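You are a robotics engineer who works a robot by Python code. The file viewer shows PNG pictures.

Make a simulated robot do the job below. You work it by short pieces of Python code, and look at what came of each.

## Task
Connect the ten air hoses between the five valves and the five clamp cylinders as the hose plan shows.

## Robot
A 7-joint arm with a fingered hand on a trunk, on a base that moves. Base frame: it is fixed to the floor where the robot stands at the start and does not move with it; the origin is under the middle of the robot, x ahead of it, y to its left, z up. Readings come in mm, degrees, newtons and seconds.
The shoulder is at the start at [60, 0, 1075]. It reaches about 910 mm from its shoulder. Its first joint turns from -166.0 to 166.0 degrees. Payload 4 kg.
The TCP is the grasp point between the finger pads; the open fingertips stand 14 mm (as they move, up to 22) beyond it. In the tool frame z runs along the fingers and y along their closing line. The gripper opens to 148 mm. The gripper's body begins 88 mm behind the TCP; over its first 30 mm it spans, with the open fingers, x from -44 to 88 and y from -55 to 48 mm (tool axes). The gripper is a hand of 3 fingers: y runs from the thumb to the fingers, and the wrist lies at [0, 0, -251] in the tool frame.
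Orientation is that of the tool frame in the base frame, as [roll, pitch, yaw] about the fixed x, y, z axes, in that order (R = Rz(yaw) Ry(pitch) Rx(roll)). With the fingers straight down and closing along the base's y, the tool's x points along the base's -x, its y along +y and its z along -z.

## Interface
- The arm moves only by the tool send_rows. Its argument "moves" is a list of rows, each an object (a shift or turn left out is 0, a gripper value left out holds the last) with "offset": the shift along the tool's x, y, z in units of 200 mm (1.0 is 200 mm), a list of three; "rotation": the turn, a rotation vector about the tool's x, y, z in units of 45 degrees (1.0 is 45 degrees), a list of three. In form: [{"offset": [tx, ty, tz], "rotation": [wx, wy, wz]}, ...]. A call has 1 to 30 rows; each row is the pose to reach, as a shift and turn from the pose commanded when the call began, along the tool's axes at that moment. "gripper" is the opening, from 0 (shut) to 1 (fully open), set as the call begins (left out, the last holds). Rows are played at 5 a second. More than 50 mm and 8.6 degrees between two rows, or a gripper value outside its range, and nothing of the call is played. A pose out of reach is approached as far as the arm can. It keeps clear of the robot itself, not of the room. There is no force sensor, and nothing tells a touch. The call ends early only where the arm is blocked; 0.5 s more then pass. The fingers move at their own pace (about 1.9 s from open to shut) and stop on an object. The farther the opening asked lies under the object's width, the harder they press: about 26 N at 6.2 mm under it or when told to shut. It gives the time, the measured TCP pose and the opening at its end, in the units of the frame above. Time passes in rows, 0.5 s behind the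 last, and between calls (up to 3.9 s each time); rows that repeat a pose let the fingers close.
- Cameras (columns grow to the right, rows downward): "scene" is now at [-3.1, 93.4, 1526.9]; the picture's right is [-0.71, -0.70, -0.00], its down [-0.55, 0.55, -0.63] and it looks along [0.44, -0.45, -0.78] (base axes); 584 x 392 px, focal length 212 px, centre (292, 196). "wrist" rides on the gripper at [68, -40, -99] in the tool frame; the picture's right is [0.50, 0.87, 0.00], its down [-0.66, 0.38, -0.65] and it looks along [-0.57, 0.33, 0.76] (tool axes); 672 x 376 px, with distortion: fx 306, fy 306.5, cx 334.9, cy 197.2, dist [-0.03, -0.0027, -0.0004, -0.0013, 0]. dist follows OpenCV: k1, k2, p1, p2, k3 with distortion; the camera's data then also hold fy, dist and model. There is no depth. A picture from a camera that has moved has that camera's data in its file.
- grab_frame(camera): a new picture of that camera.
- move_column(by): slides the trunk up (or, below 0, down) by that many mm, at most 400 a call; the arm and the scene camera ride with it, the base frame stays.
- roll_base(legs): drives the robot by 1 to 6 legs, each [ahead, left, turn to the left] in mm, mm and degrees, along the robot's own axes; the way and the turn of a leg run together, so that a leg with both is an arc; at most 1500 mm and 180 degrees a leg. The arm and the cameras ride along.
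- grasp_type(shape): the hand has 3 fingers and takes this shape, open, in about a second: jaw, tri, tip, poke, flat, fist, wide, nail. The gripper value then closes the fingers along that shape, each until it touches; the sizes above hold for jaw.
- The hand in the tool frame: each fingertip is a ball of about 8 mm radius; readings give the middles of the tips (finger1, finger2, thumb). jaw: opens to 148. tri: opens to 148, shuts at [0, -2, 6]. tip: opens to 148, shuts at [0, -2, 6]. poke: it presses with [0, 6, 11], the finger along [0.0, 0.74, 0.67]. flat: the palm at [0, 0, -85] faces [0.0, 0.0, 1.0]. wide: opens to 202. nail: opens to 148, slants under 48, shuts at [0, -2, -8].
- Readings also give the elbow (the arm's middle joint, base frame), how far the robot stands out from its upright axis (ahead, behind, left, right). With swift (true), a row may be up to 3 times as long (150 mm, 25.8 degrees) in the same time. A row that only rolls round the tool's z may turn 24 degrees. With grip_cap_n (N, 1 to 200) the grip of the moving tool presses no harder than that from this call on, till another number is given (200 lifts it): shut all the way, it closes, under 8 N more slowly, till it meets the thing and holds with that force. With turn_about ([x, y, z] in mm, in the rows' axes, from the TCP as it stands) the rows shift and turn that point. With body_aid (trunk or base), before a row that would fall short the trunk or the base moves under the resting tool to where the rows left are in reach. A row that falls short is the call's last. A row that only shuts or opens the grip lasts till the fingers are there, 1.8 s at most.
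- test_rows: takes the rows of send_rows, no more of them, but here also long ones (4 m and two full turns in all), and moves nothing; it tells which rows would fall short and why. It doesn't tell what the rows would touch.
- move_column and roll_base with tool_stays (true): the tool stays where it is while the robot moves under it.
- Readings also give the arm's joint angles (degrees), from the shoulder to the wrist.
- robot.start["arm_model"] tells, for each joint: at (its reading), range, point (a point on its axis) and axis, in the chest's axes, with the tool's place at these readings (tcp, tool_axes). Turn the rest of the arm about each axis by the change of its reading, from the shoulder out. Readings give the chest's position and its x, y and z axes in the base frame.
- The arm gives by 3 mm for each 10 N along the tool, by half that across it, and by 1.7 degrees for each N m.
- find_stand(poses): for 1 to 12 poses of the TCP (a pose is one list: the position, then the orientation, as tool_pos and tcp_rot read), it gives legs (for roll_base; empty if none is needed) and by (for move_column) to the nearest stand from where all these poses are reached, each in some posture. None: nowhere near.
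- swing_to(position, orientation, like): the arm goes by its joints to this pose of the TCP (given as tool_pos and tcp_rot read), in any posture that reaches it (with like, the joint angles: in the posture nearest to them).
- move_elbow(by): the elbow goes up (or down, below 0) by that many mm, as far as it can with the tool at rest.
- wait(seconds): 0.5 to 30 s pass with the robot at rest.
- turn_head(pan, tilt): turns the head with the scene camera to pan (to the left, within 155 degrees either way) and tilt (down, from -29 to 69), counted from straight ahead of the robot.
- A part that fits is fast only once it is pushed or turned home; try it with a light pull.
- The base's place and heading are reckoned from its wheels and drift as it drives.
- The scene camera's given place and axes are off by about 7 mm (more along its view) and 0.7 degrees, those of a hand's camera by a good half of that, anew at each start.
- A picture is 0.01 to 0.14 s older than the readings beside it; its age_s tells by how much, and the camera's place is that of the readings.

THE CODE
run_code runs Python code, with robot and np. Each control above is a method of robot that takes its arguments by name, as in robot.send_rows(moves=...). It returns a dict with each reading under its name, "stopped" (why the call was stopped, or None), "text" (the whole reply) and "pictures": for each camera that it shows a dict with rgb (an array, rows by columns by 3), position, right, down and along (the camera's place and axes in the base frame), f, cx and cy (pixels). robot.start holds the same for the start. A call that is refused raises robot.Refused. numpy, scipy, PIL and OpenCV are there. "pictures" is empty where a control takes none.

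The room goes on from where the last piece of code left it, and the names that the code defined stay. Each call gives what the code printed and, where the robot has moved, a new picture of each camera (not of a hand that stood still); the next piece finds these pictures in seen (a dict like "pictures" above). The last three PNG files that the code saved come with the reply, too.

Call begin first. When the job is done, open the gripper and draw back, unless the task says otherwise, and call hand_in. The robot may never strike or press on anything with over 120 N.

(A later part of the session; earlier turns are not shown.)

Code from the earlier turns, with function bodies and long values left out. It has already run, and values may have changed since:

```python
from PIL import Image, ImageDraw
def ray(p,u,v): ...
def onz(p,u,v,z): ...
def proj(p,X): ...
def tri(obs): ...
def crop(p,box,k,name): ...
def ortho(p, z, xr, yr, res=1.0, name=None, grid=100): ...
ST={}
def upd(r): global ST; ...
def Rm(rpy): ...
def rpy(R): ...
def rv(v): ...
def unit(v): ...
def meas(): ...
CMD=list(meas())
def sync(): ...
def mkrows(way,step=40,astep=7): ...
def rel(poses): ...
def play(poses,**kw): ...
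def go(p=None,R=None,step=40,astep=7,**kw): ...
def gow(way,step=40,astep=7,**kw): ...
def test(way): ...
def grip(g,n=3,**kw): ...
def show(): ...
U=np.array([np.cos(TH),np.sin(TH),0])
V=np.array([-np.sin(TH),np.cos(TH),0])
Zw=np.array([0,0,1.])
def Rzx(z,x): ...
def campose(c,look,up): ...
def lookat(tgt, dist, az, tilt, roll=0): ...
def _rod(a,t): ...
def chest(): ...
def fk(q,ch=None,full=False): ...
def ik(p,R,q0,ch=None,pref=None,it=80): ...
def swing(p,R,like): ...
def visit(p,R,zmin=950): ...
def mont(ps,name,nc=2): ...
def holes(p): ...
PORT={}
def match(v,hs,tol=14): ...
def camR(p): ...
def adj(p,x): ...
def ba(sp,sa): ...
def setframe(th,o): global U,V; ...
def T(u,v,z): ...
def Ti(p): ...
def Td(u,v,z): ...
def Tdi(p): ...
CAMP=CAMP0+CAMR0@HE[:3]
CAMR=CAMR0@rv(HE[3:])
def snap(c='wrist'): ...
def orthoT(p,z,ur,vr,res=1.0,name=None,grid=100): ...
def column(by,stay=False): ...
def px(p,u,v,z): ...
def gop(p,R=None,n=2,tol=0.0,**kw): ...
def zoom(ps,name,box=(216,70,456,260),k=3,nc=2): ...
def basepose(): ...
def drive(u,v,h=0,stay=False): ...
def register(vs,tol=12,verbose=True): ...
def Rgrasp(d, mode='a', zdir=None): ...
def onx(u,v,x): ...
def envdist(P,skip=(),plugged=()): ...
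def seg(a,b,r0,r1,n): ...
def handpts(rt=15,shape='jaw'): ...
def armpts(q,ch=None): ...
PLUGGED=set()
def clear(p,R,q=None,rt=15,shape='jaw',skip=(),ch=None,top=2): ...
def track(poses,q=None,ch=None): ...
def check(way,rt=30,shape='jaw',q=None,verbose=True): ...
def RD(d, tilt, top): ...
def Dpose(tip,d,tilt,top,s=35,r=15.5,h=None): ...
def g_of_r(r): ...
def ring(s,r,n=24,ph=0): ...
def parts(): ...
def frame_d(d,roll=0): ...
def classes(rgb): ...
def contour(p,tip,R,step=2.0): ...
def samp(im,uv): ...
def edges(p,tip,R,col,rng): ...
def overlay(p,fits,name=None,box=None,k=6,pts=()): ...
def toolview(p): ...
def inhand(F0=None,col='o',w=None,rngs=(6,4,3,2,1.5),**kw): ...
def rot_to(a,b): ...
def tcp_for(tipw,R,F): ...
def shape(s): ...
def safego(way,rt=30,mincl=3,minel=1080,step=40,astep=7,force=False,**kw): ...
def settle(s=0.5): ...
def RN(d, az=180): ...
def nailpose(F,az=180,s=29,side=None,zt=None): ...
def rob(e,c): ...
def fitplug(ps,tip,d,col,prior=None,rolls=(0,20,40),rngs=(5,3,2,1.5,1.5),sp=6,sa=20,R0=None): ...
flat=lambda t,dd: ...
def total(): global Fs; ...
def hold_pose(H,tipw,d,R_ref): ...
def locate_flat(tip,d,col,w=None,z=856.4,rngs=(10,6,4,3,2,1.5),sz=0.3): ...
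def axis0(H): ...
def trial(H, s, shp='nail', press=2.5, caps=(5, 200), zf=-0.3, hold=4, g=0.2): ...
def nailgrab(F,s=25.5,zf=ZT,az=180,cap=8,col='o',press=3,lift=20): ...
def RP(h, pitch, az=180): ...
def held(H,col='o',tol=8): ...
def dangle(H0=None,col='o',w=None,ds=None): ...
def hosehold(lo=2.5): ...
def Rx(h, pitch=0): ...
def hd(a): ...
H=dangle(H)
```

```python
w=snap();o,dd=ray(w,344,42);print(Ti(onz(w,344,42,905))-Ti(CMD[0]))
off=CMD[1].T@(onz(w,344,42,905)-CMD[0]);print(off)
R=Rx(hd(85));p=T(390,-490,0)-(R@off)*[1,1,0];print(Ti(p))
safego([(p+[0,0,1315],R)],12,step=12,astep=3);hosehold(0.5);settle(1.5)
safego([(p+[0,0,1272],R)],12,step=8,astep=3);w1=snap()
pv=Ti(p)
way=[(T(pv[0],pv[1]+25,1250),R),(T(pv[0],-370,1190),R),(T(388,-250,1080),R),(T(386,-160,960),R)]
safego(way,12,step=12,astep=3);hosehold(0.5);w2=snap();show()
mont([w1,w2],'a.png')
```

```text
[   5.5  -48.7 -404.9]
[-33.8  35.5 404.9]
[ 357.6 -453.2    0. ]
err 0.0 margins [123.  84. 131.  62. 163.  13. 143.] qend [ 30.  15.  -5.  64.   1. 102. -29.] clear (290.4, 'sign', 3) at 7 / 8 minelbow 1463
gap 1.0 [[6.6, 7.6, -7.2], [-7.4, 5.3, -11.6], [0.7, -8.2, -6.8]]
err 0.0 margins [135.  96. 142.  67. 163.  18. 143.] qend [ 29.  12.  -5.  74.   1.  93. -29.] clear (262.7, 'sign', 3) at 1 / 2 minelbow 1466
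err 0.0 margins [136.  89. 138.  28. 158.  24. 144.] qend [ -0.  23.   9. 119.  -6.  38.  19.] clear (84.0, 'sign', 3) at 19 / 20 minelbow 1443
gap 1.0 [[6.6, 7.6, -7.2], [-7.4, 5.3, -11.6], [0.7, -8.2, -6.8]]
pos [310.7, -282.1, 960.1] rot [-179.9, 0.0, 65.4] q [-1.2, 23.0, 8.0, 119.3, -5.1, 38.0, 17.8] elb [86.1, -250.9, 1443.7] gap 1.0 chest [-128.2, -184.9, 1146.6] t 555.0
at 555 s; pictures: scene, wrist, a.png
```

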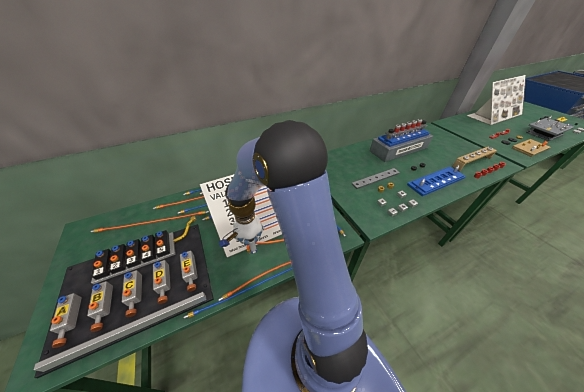

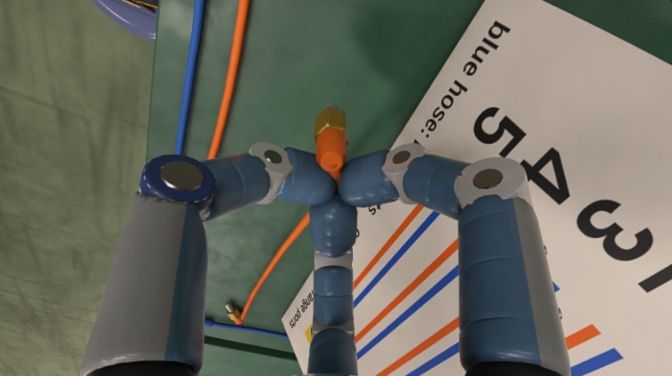

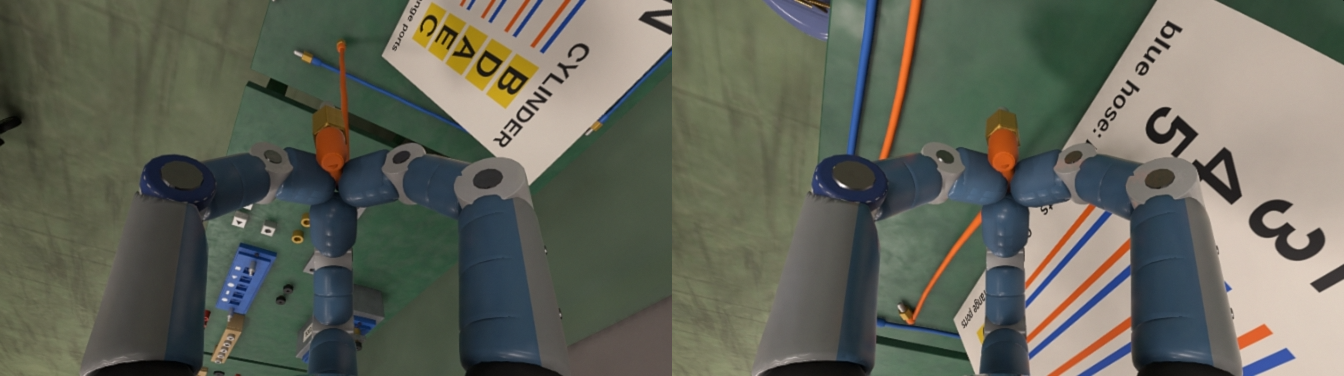

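```python
def dangle(H0=None,col='o',w=None,J=None,sj=2.0):
    w=snap() if w is None else w;tv=toolview(w);best=None
    if J is None: J=np.array([16,-3,-5.]) if H0 is None else H0['tip']-46*H0['d']
    g=-w['tool'][1][2]
    for dd in ([H0['d']] if H0 else [])+[unit(g),unit(g+[0.3,0,0]),unit(g+[0.3,-0.3,0])]:
        F=fitplug([tv],J+46*dd,dd,col,prior=lambda t,d:[(t[2]-46*d[2]-J[2])/sj],rngs=(8,5,3,2,1.5),sp=15,sa=40,rolls=(0,30))
        if F and (best is None or F['score']>best['score']): best=F
    best['img']=overlay(tv,[best],k=4);best['w']=w;best['J']=best['tip']-46*best['d']
    dw=w['tool'][1]@best['d']
    print('dangle tip',best['tip'],'J',best['J'],'d',best['d']*100,'world',Tdi(dw)*100,'off vertical %.0f'%np.degrees(np.arccos(-dw[2])),'score',best['score'],best['n'],'gap',ST['finger_gap'])
    return best
H=dangle(J=np.array([13,-9,-9.]),sj=4);ims=[H['img']]
for a in [20,35]:
    safego([(T(386,-150,960),Rx(hd(85),a))],12,step=12,astep=3);settle(2);H=dangle(H,sj=4);ims.append(H['img'])
mont(ims,'a.png',3)
```

```text
dangle tip [15.4 -9.7 35.7] J [ 13.9  -8.8 -10.3] d [ 3.2 -2.  99.9] world [ -1.9   3.4 -99.9] off vertical 2 score 79.6 97 gap 1.0
err 0.0 margins [143.  90. 142.  29. 141.  65. 129.] qend [-21.  28.  -1. 113. -23.  50.  43.] clear (75.9, 'sign', 7) at 3 / 4 minelbow 1425
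dangle tip [30.2 -8.  32.6] J [ 13.8  -9.  -10.4] d [35.8  2.2 93.3] world [  2.9   1.7 -99.9] off vertical 2 score 83.1 108 gap 1.0
err 0.0 margins [135.  82. 145.  36. 132.  53. 118.] qend [-29.  36.  -2. 107. -32.  62.  54.] clear (68.1, 'sign', 7) at 2 / 3 minelbow 1400
dangle tip [42.1 -9.5 26.1] J [13.3 -8.7 -9.8] d [62.5 -1.7 78. ] world [ -0.8   6.2 -99.8] off vertical 4 score 104.2 129 gap 1.0
at 566 s; pictures: scene, wrist, a.png
```

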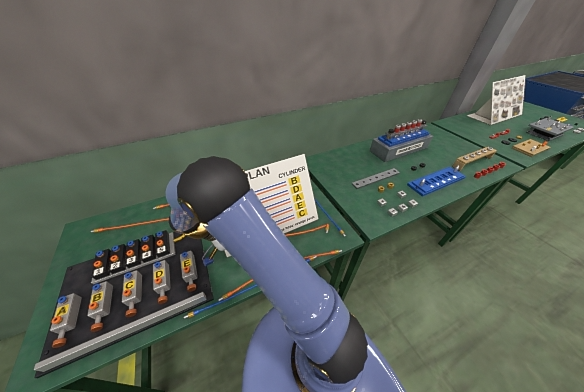

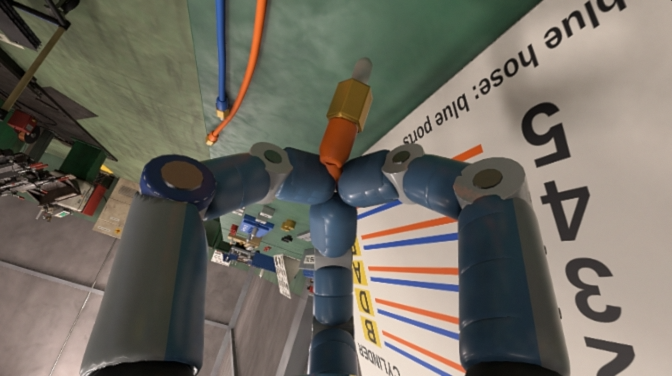

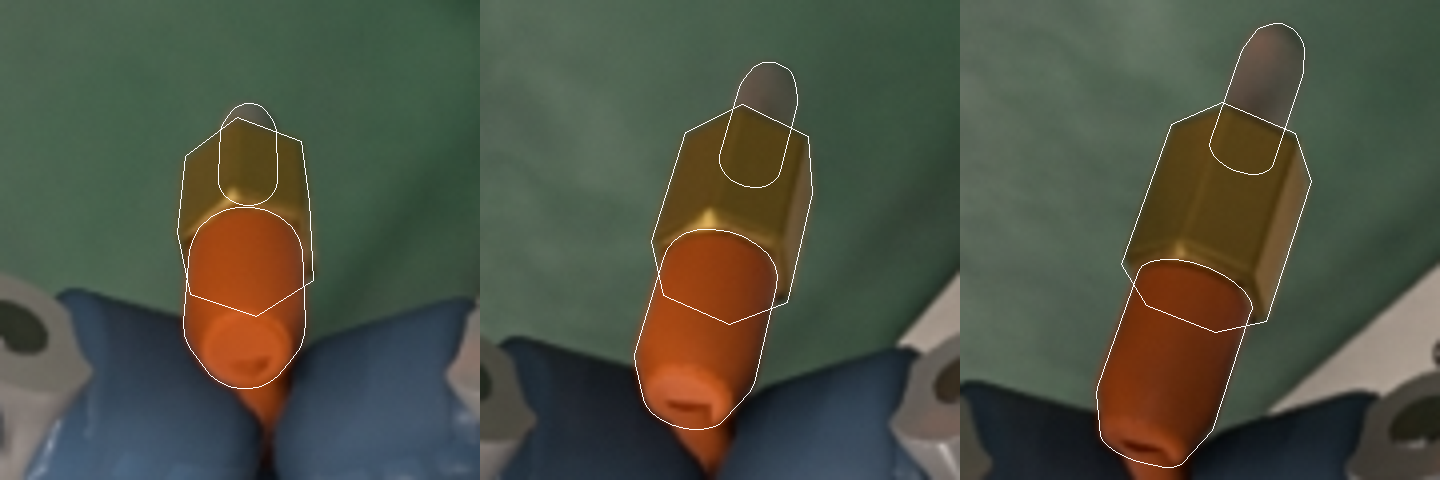

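```python
def over(H,key,h,R):
    J=PORT[key]+[0,0,h+46];return J-R@H['J']
R=Rx(hd(85),18)
safego([(over(H,'Eo',50,R)-60*V,R),(over(H,'Eo',40,R),R)],12,step=10,astep=3);settle(2);hosehold(0.5)
H=dangle(H,sj=2);register([H['w']],20);register([H['w']],5)
def tipw(H):
    w=H['w'];Rc=camR(w)@CAMR.T;return np.array(w['position'])+Rc@(H['tip']-CAMP),Rc@H['d']
print(Tdi(tipw(H)[0]-PORT['Eo']))
go(over(H,'Eo',8,R),R,step=8);settle(2);ims=[]
for i in range(4):
    H=dangle(H,sj=2);t,dw=tipw(H);print('tip-port',Tdi(t-PORT['Eo']),'J-port',Tdi(t-46*dw-PORT['Eo']));ims.append(H['img']);settle(0.55)
mont(ims,'a.png',2)
```

```text
err 0.0 margins [130.  75. 140.  42. 134.  42. 119.] qend [-34.  43.   7.  78. -18.  73.  52.] clear (67.1, 'sign', 7) at 1 / 10 minelbow 1367
gap 1.0 [[6.6, 7.6, -7.2], [-7.4, 5.3, -11.6], [0.7, -8.2, -6.8]]
dangle tip [27.5 -6.9 33.7] J [ 13.8  -8.9 -10.2] d [29.7  4.3 95.4] world [  4.3  -1.4 -99.9] off vertical 3 score 92.0 111 gap 1.0
too few 2
too few 2
[ 0.4 -0.6 41.2]
dangle tip [27.8 -9.5 33.6] J [ 14.1  -9.  -10.3] d [29.9 -1.2 95.4] world [  -1.1   -0.8 -100. ] off vertical 1 score 90.8 109 gap 1.0
tip-port [-1.9 -0.5  9.1] J-port [-1.4 -0.1 55.1]
dangle tip [28.3 -9.2 33.3] J [ 14.2  -9.  -10.5] d [30.7 -0.5 95.2] world [  -0.3    0.  -100. ] off vertical 0 score 90.8 111 gap 1.0
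tip-port [-1.6  0.   9.2] J-port [-1.4 -0.  55.2]
dangle tip [28.4 -9.2 33.5] J [ 14.   -8.9 -10.2] d [31.3 -0.6 95. ] world [  -0.3    0.7 -100. ] off vertical 0 score 89.9 110 gap 1.0
tip-port [-1.6  0.   9. ] J-port [-1.4 -0.3 55. ]
dangle tip [28.4 -9.2 33.3] J [ 14.1  -9.  -10.4] d [31.  -0.5 95.1] world [  -0.3    0.3 -100. ] off vertical 0 score 91.8 112 gap 1.0
tip-port [-1.6  0.1  9.2] J-port [-1.4 -0.1 55.2]
at 583 s; pictures: scene, wrist, a.png
```

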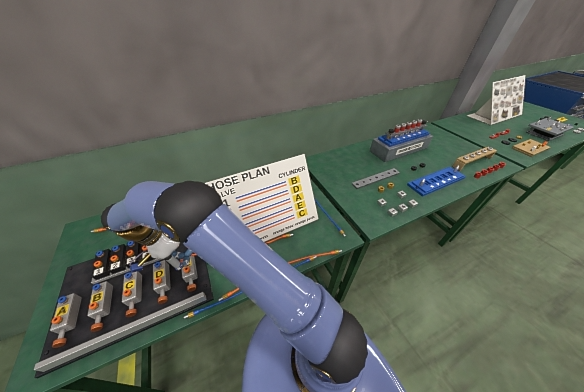

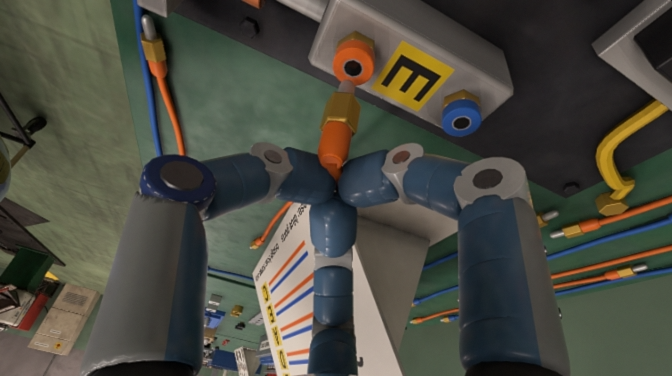

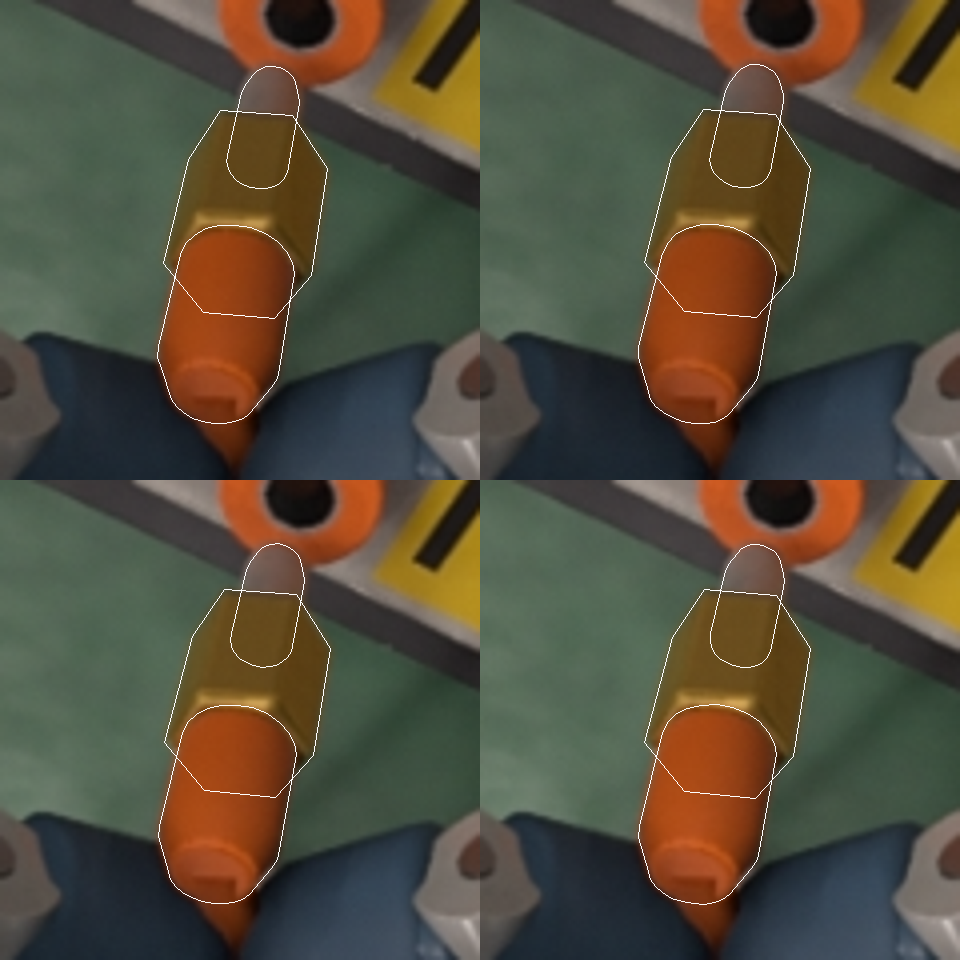

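```python
def portseen(w,key,tol=25):
    o=match(w,holes(w),tol)
    ds={k:onz(w,x[0],x[1],PORT[k][2])-PORT[k] for k,x in o.items()}
    print('ports seen',{k:Tdi(v)[:2].round(1).tolist() for k,v in ds.items()})
    if key in ds: return PORT[key]+ds[key]
    if not ds: return None
    wt=np.array([1/(np.linalg.norm(PORT[k]-PORT[key])+20)**2 for k in ds]);return PORT[key]+(np.array(list(ds.values()))*wt[:,None]).sum(0)/wt.sum()
P=portseen(H['w'],'Eo');t,dw=tipw(H);e=P-t;print(Tdi(e))
go(CMD[0]+[e[0],e[1],e[2]+4],step=4);settle(2)
H=dangle(H);P=portseen(H['w'],'Eo');t,dw=tipw(H);e=P-t;print(Tdi(e));zoom([H['w']],'a.png',(290,20,430,190),5)
```

```text
ports seen {'Eb': [-1.2, 2.3], 'Eo': [-1.3, 2.1]}
[ 0.3  2.  -9.2]
dangle tip [28.7 -9.3 33. ] J [ 14.2  -9.  -10.7] d [31.5 -0.5 94.9] world [  -0.3    0.8 -100. ] off vertical 1 score 88.4 105 gap 1.0
ports seen {'Eb': [-1.3, 2.9]}
[-0.1  0.6 -3.9]
at 586 s; pictures: scene, wrist, a.png
```

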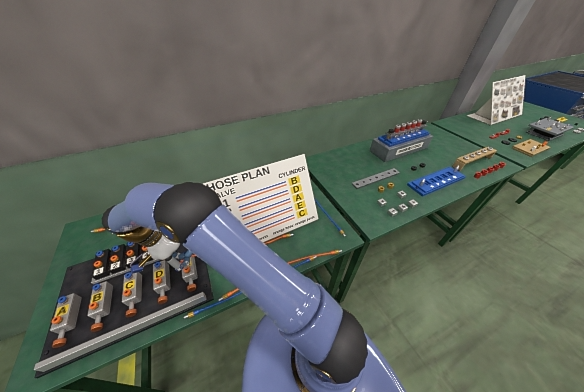

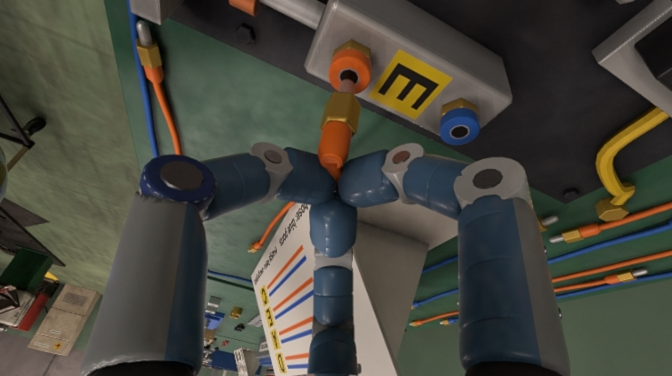

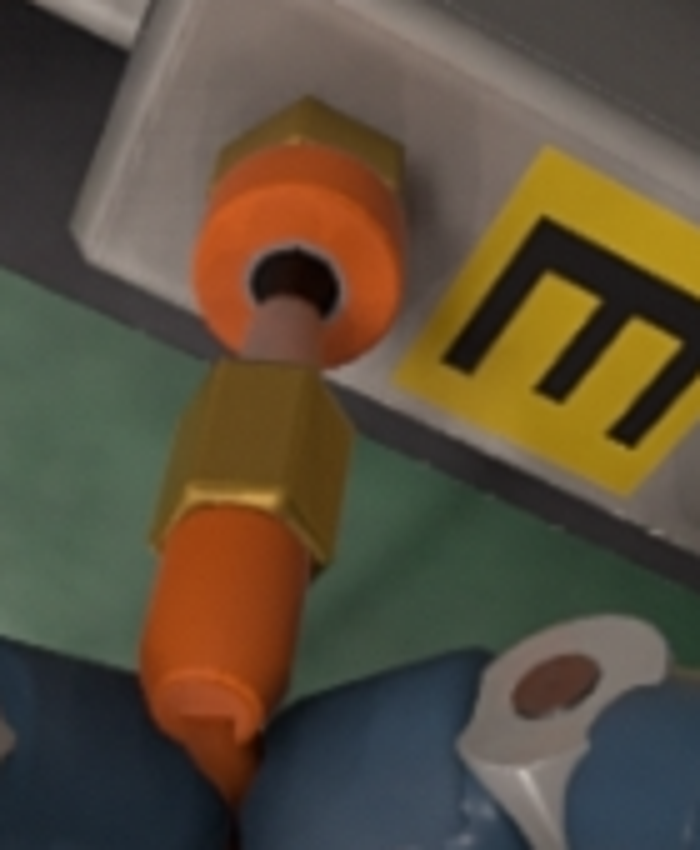

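```python
go(CMD[0]+[e[0],e[1],0],step=4);ws=[]
for dz in [6,4,4,4]:
    go(CMD[0]-[0,0,dz],step=2);H=dangle(H,sj=4);t,dw=tipw(H);print('tip-port',Tdi(t-P),ST['fingertips']);ws.append(H['w'])
    if np.degrees(np.arccos(-dw[2]))>15: break
zoom(ws,'a.png',(300,30,410,190),4,4)
```

```text
dangle tip [28.  -9.1 32.7] J [ 13.5  -8.9 -10.9] d [31.5 -0.5 94.9] world [  -0.3    1.  -100. ] off vertical 1 score 87.8 104 gap 1.0
tip-port [-0.  -0.5 -1.1] [[6.6, 7.6, -7.2], [-7.4, 5.3, -11.6], [0.7, -8.2, -6.8]]
dangle tip [27.8 -9.  30.6] J [ 12.8  -8.7 -12.9] d [32.6 -0.6 94.5] world [  -0.2    2.1 -100. ] off vertical 1 score 86.7 105 gap 1.0
tip-port [-0.1  1.  -2.7] [[6.6, 7.6, -7.2], [-7.4, 5.3, -11.6], [0.7, -8.2, -6.8]]
dangle tip [26.6 -8.8 28.1] J [ 11.9  -8.5 -15.5] d [31.9 -0.5 94.8] world [  -0.3    1.6 -100. ] off vertical 1 score 88.3 105 gap 1.7
tip-port [ 0.2  0.7 -3. ] [[7.3, 7.0, -8.1], [-7.4, 5.3, -11.6], [0.7, -8.2, -6.8]]
dangle tip [27.1 -9.1 27.3] J [ 11.2  -7.7 -15.8] d [34.6 -3.1 93.8] world [ -2.6   4.7 -99.9] off vertical 3 score 90.5 113 gap 1.7
tip-port [ 0.9  1.  -6.2] [[7.3, 7.0, -8.1], [-7.4, 5.3, -11.6], [0.7, -8.2, -6.8]]
at 590 s; pictures: scene, wrist, a.png
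```

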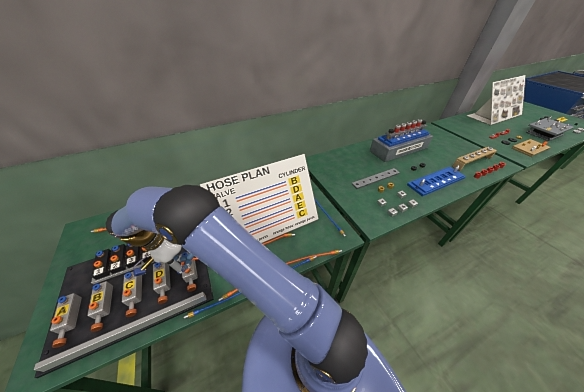

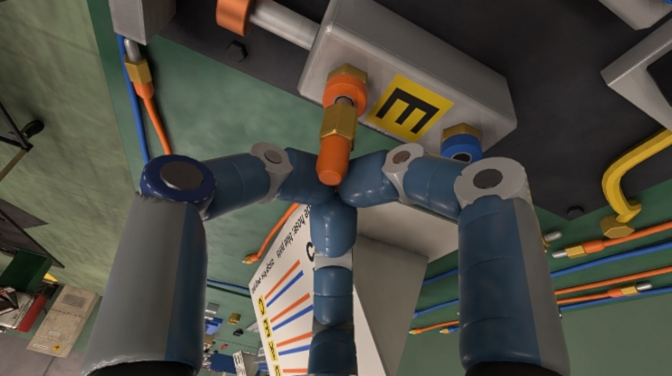

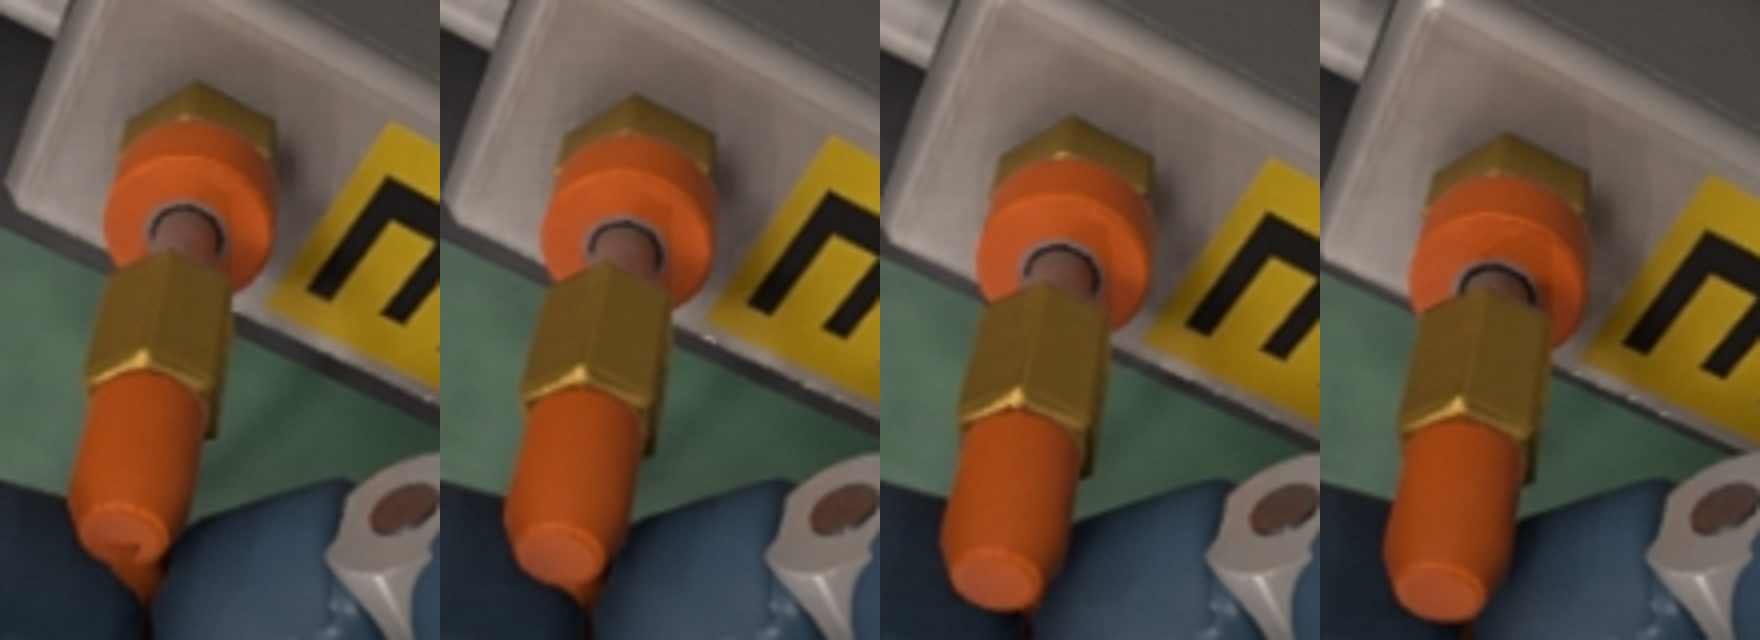

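```python
ws=[]
for dz in [4,4,4]:
    go(CMD[0]-[0,0,dz],step=2);H=dangle(H,sj=4);t,dw=tipw(H);print('tip-port',Tdi(t-P),ST['fingertips'],Ti(ST['tool_pos']));ws.append(H['w'])
    if np.degrees(np.arccos(-dw[2]))>15 or H['J'][2]<-22: break
zoom(ws,'a.png',(300,50,410,210),4,4)
```

```text
dangle tip [26.2 -9.2 24.2] J [ 10.1  -6.8 -18.8] d [35.  -5.2 93.5] world [ -4.7   5.5 -99.7] off vertical 4 score 92.6 113 gap 1.9
tip-port [-0.4 -0.5 -7.9] [[7.8, 6.8, -6.8], [-7.4, 5.3, -11.6], [0.3, -6.5, -7.6]] [427.9  49.3 938.6]
dangle tip [24.6 -8.8 21.7] J [  8.9  -5.8 -21.5] d [34.1 -6.5 93.8] world [ -6.1   4.7 -99.7] off vertical 4 score 98.8 115 gap 2.2
tip-port [-0.4 -0.3 -7.2] [[8.4, 7.1, -8.1], [-7.1, 4.5, -13.1], [0.3, -6.5, -7.6]] [427.5  50.8 935.2]
dangle tip [23.5 -8.6 19.5] J [  7.5  -5.  -23.4] d [34.8 -7.9 93.4] world [ -7.4   5.8 -99.6] off vertical 5 score 95.4 113 gap 2.6
tip-port [ 1.5  1.5 -6.9] [[8.4, 7.1, -8.1], [-7.1, 4.5, -13.1], [0.3, -6.5, -7.6]] [426.3  50.6 932.8]
at 592 s; pictures: scene, wrist, a.png
```

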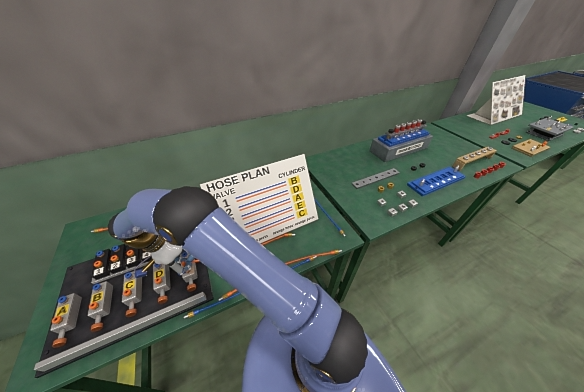

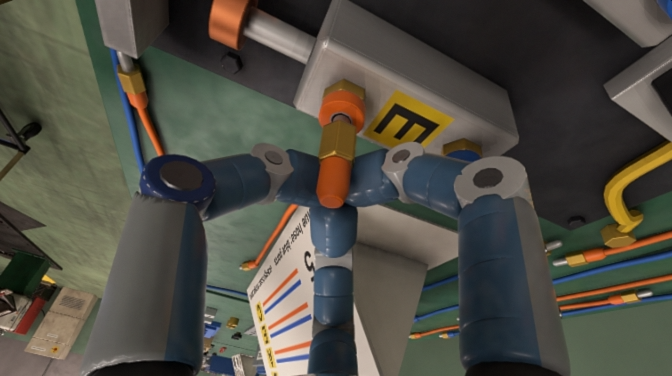

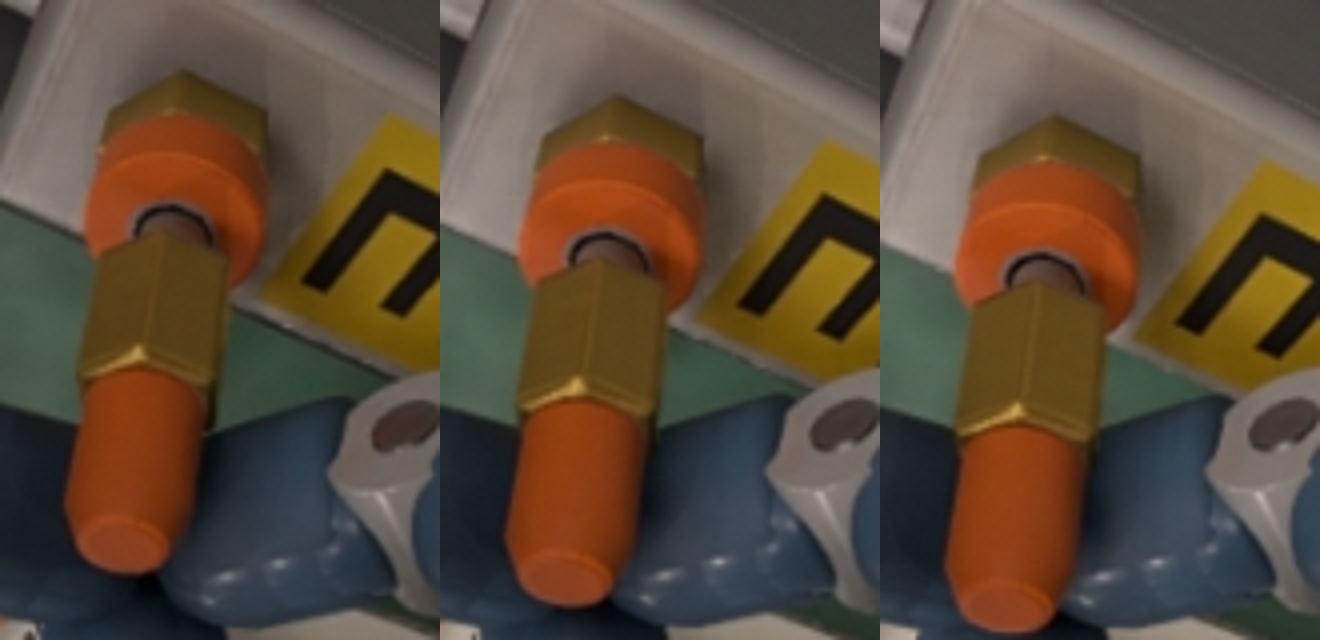

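```python
go(CMD[0]+[0,0,8],step=4);print(grip(0.25,n=5));w1=snap()
go(CMD[0]+[0,0,50],step=10);settle(1);w2=snap()
def seat(key,w=None,col=None,depth=8,P=None):
    w=snap() if w is None else w;col=col or key[1]
    if P is None:
        P=portseen(w,key);P=PORT[key] if P is None else P
    best=None
    for dp in ([depth] if depth else [7,14]):
        F=fitplug([w],P-[0,0,dp],-Zw,col,prior=lambda t,d:np.r_[(t-P)[:2]/0.7,d[:2]/0.06],rngs=(8,5,3,2,1.5),sp=10)
        if F and (best is None or F['score']>best['score']): best=F
    if best is None: print('no plug seen');return None
    best['img']=overlay(w,[best],k=4);best['depth']=P[2]-best['tip'][2];best['P']=P;best['w']=w
    print(key,'depth %.1f'%best['depth'],'lean',Tdi(best['d'])[:2]*57,'score',best['score'],best['n']);return best
S=seat('Eo',w2);mont([w1,w2],'a.png');Image.fromarray(S['img']).save('b.png')
```

```text
(36.5, [[23.2, 13.6, -7.4], [-22.8, 12.8, -7.9], [-0.2, -27.1, -7.8]])
ports seen {'Eb': [0.0, 2.3]}
Eo depth 5.6 lean [-1.   0.7] score 58.0 76
at 597 s; pictures: scene, wrist, a.png, b.png
```

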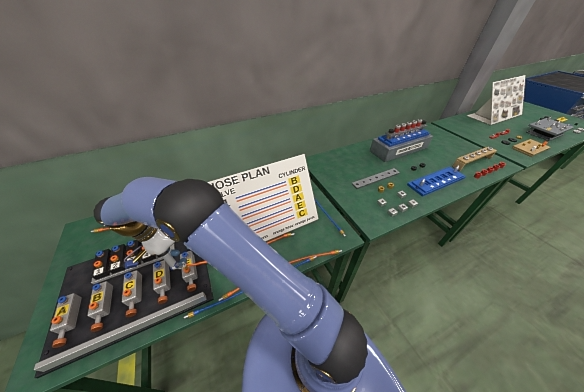

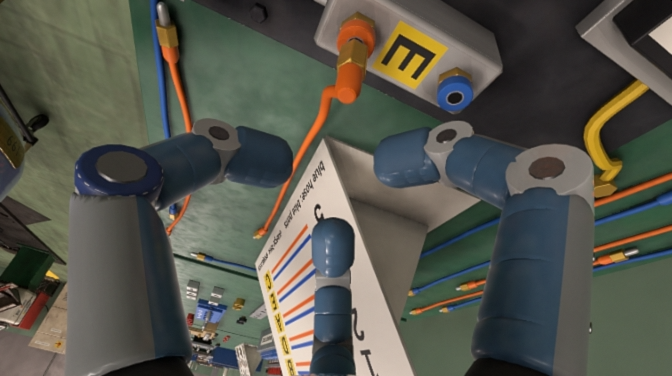

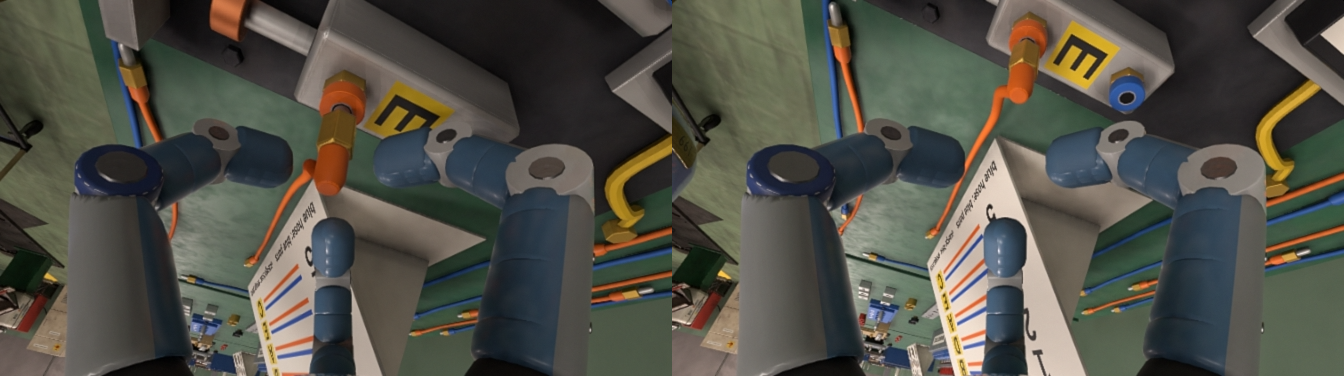

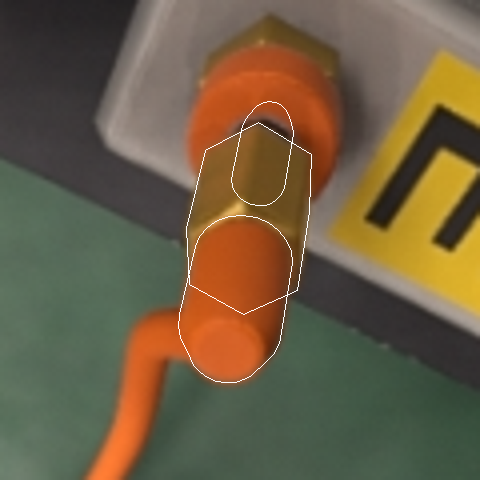

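```python
P=S['P'];P=PORT['Eo']+Td(-1.0,2.3,0)
R=Rx(hd(85),0)
go(P+[0,0,130],R);shape('jaw');grip(0.2)
go(P+[0,0,60],R,step=15);S=seat('Eo',P=P);ims=[S['img']]
go(P+[0,0,32],R,step=8);print(grip(0.0,n=5,grip_cap_n=15));S=seat('Eo',P=P);ims.append(S['img'])
for z in [27,23,20,17]:
    go(P+[0,0,z],R,step=2);print(z,'give',Tdi(np.array(ST['tool_pos'])-CMD[0]),ST['fingertips']);S=seat('Eo',P=P,depth=0);ims.append(S['img'])
    if S['depth']>13: break
mont(ims,'a.png',3)
```

```text
Eo depth 3.1 lean [ 0.1 -1.3] score 38.7 56
(7.1, [[12.4, 7.4, 6.2], [-8.4, 5.6, 6.3], [0.4, -10.9, 6.0]])
Eo depth 7.9 lean [-1.2  0.4] score 28.1 39
27 give [ 0.4 -1.1  3.7] [[12.4, 7.4, 6.2], [-8.8, 7.1, 6.4], [-0.3, -9.3, 6.0]]
Eo depth 10.4 lean [-1.7  1.9] score 23.4 31
23 give [-0.5  1.   6.6] [[12.4, 7.4, 6.2], [-8.8, 7.1, 6.4], [-0.3, -9.3, 6.0]]
Eo depth 10.2 lean [-1.4  0.3] score 29.0 38
20 give [-0.6  0.2  5.7] [[12.4, 7.4, 6.2], [-8.8, 7.1, 6.4], [-0.3, -9.3, 6.0]]
Eo depth 12.4 lean [-1.1 -2.5] score 22.4 29
17 give [-0.6 -1.5  7.9] [[12.4, 7.4, 6.2], [-8.8, 7.1, 6.4], [-0.3, -9.3, 6.0]]
Eo depth 12.0 lean [-0.6 -2.4] score 21.7 31
at 609 s; pictures: scene, wrist, a.png
```

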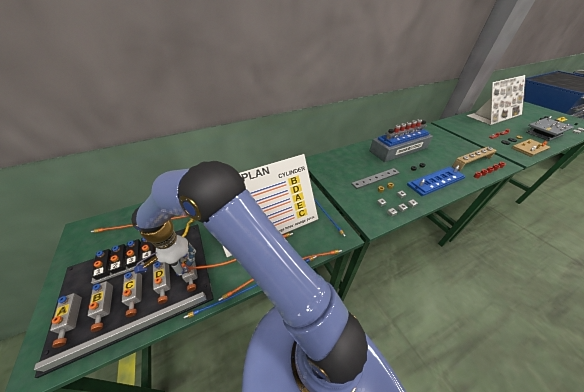

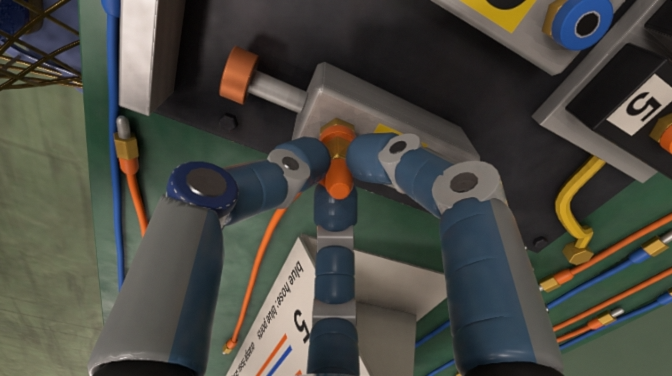

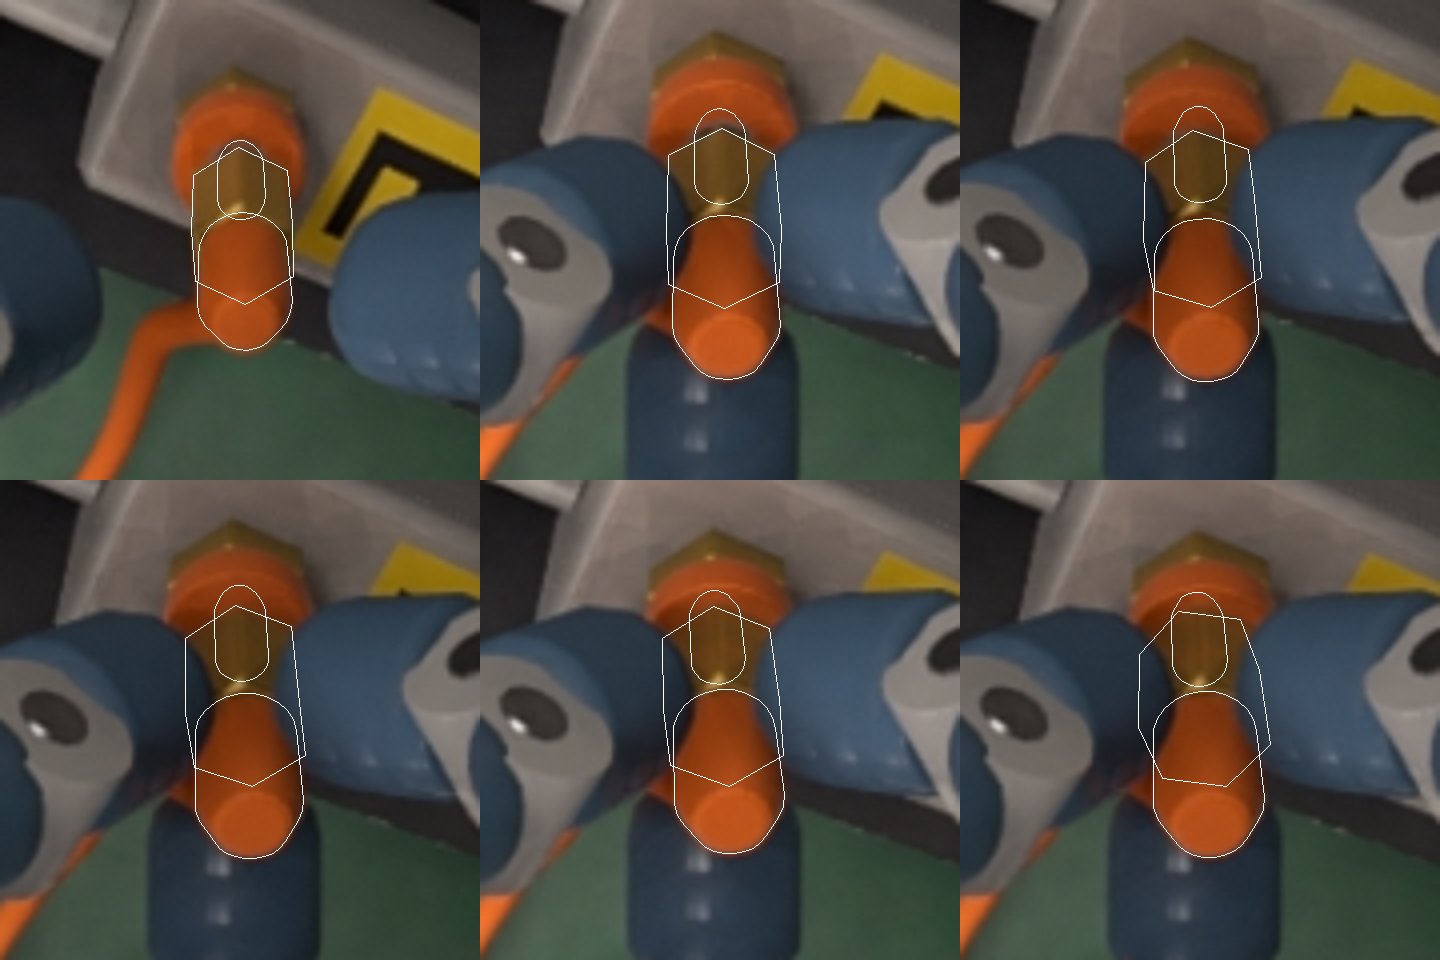

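```python
def zcam():
    w=snap();Rc=camR(w)@CAMR.T;return (np.array(w['position'])-Rc@CAMP)[2],w
for z in [17,14,20,24,27,29]:
    go(P+[0,0,z],R,step=2);zc,w=zcam();print(z,'actual',round(ST['tool_pos'][2]-P[2],1),round(zc-P[2],1),ST['fingertips'])
w1=w
go(P+[0,0,25],R,step=2);grip(0.22);go(P+[0,0,90],R,step=15)
p,R2=lookat(P+[0,0,12],170,100,-62)
safego([(p,R2)],25);S=seat('Eo',P=P,depth=0);zoom([w1,S['w']],'a.png',(280,110,400,260),5)
```

```text
17 actual 24.9 25.1 [[12.4, 7.4, 6.2], [-8.8, 7.1, 6.4], [-0.3, -9.3, 6.0]]
14 actual 23.4 24.3 [[12.3, 8.2, 4.9], [-8.8, 7.1, 6.4], [0.1, -9.7, 4.2]]
20 actual 24.4 25.0 [[12.3, 8.2, 4.9], [-8.8, 7.1, 6.4], [0.0, -10.2, 6.5]]
24 actual 25.5 26.5 [[12.0, 8.4, 5.5], [-8.8, 7.1, 6.4], [0.0, -10.2, 6.5]]
27 actual 26.7 27.7 [[11.1, 7.1, 5.4], [-8.9, 5.3, 6.1], [0.0, -10.2, 6.5]]
29 actual 28.0 27.0 [[11.1, 7.1, 5.4], [-8.9, 5.3, 6.1], [0.0, -10.2, 6.5]]
err 0.0 margins [119.  66. 137.  59. 145.  46.  97.] qend [-45.  52.   1.  73. -19.  69.  75.] clear (21.5, 'Eo', 12) at 5 / 6 minelbow 1329
Eo depth 13.9 lean [0.1 0.6] score 50.1 64
at 619 s; pictures: scene, wrist, a.png
```

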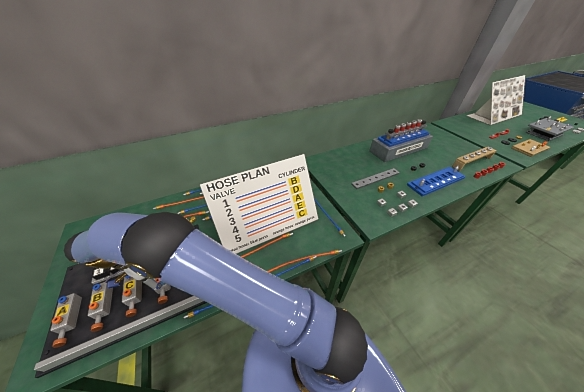

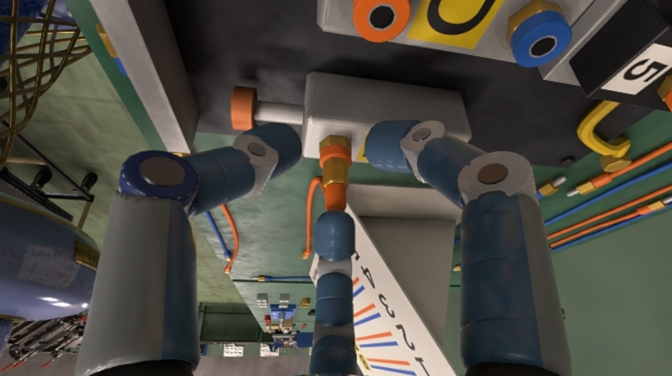

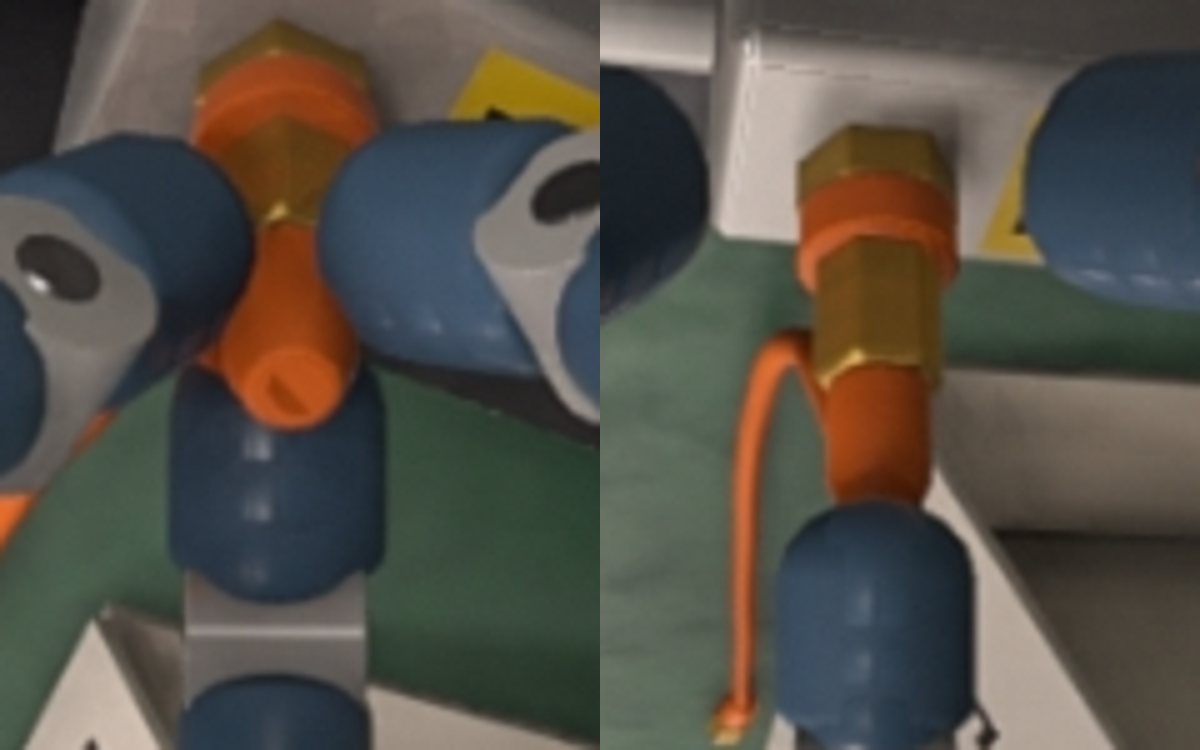

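```python
PLUGGED.add('Eo')
safego([(T(400,60,1120),Rx(hd(60)))],25)
drive(-10,20,0)
upd(robot.grasp_type(shape='jaw'))
p,R=lookat(T(520,220,905),340,60,-15);safego([(p,R)],82);settle();v=snap();register([v],25);register([v])
upd(robot.turn_head(pan=-10,tilt=48))
def survey(u,v,z=1330,up=30,name='a.png',ur=(250,760),vr=(-620,560),zz=856,res=0.8):
    p,R=campose(T(u,v,z),-Zw,hd(up));safego([(p,R)],82);settle();w=snap();orthoT(w,zz,ur,vr,res,name,50);return w
w=survey(370,-230,1300,-10,ur=(250,560),vr=(-620,200),res=0.6)
```

```text
err 0.0 margins [120.  70. 142.  62. 147.  44.  98.] qend [-30.  24.   5.  85.  -2.  71.  66.] clear (9.2, 'Eo', 12) at 0 / 8 minelbow 1349
base (array([-11.8,  17.9]), np.float64(0.2239313479514351)) [524.0, 319.0, 384.0, 326.0]
err 0.0 margins [135.  94. 143.  54. 143.  47. 104.] qend [-17.  23.   4.  93.  21.  45.  68.] clear (147.5, 'Cb', 12) at 7 / 8 minelbow 1442
register n 18 delta [0.14, 1.36, 2.85, 0.12] rms 0.09
register n 18 delta [0.0, 0.0, 0.0, 0.08] rms 0.07
err 0.0 margins [148.  69. 113.  14. 131.  72. 104.] qend [ 14. -13. -34. 130.  33.  33.  57.] clear (75.4, 'sign', 0) at 10 / 22 minelbow 1453
at 631 s; pictures: scene, wrist, a.png
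```

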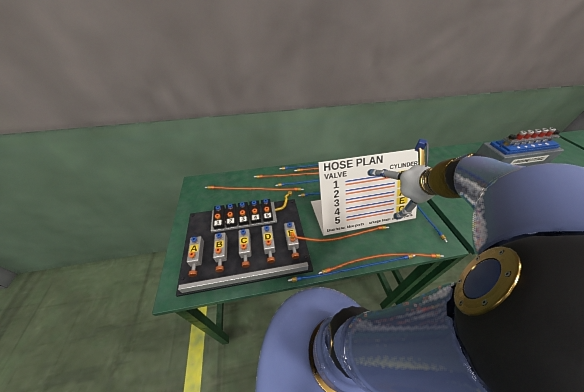

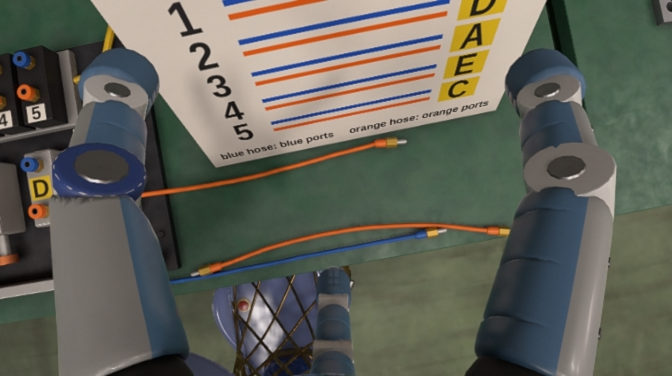

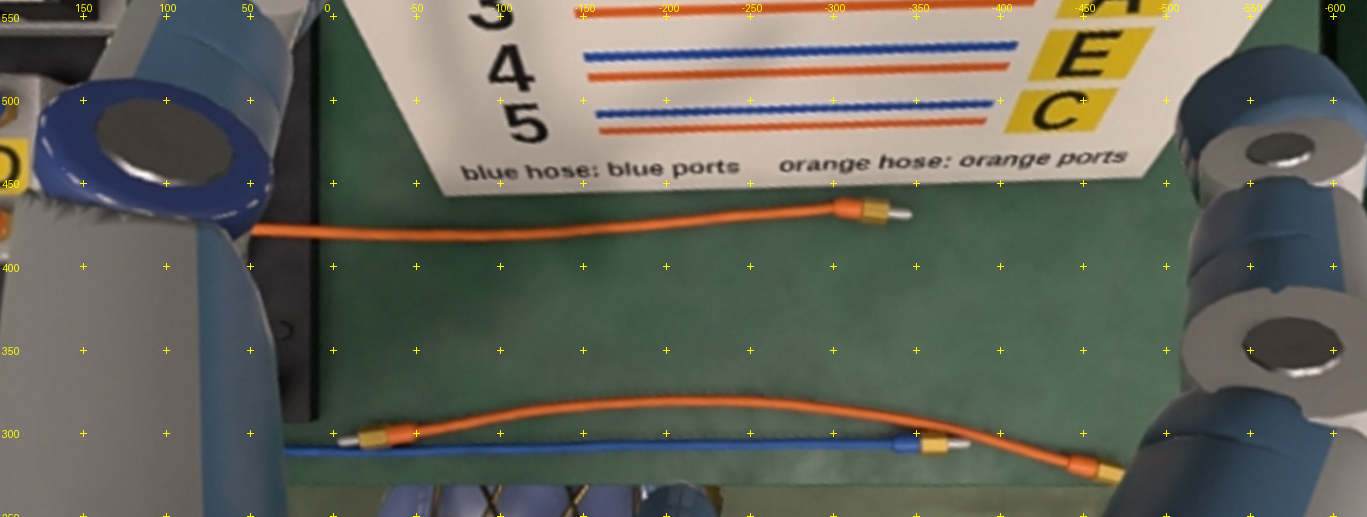

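```python
r=upd(robot.grasp_type(shape='poke'));print(r['fingertips'],r['finger_gap']);w=snap();sc=snap('scene');crop(sc,(340,120,500,260),6,'a.png')
```

```text
[[14.4, 9.5, -28.2], [-15.1, 7.6, -28.3], [0.6, 2.0, 6.2]] 0.0
at 632 s; pictures: scene, wrist, a.png
```

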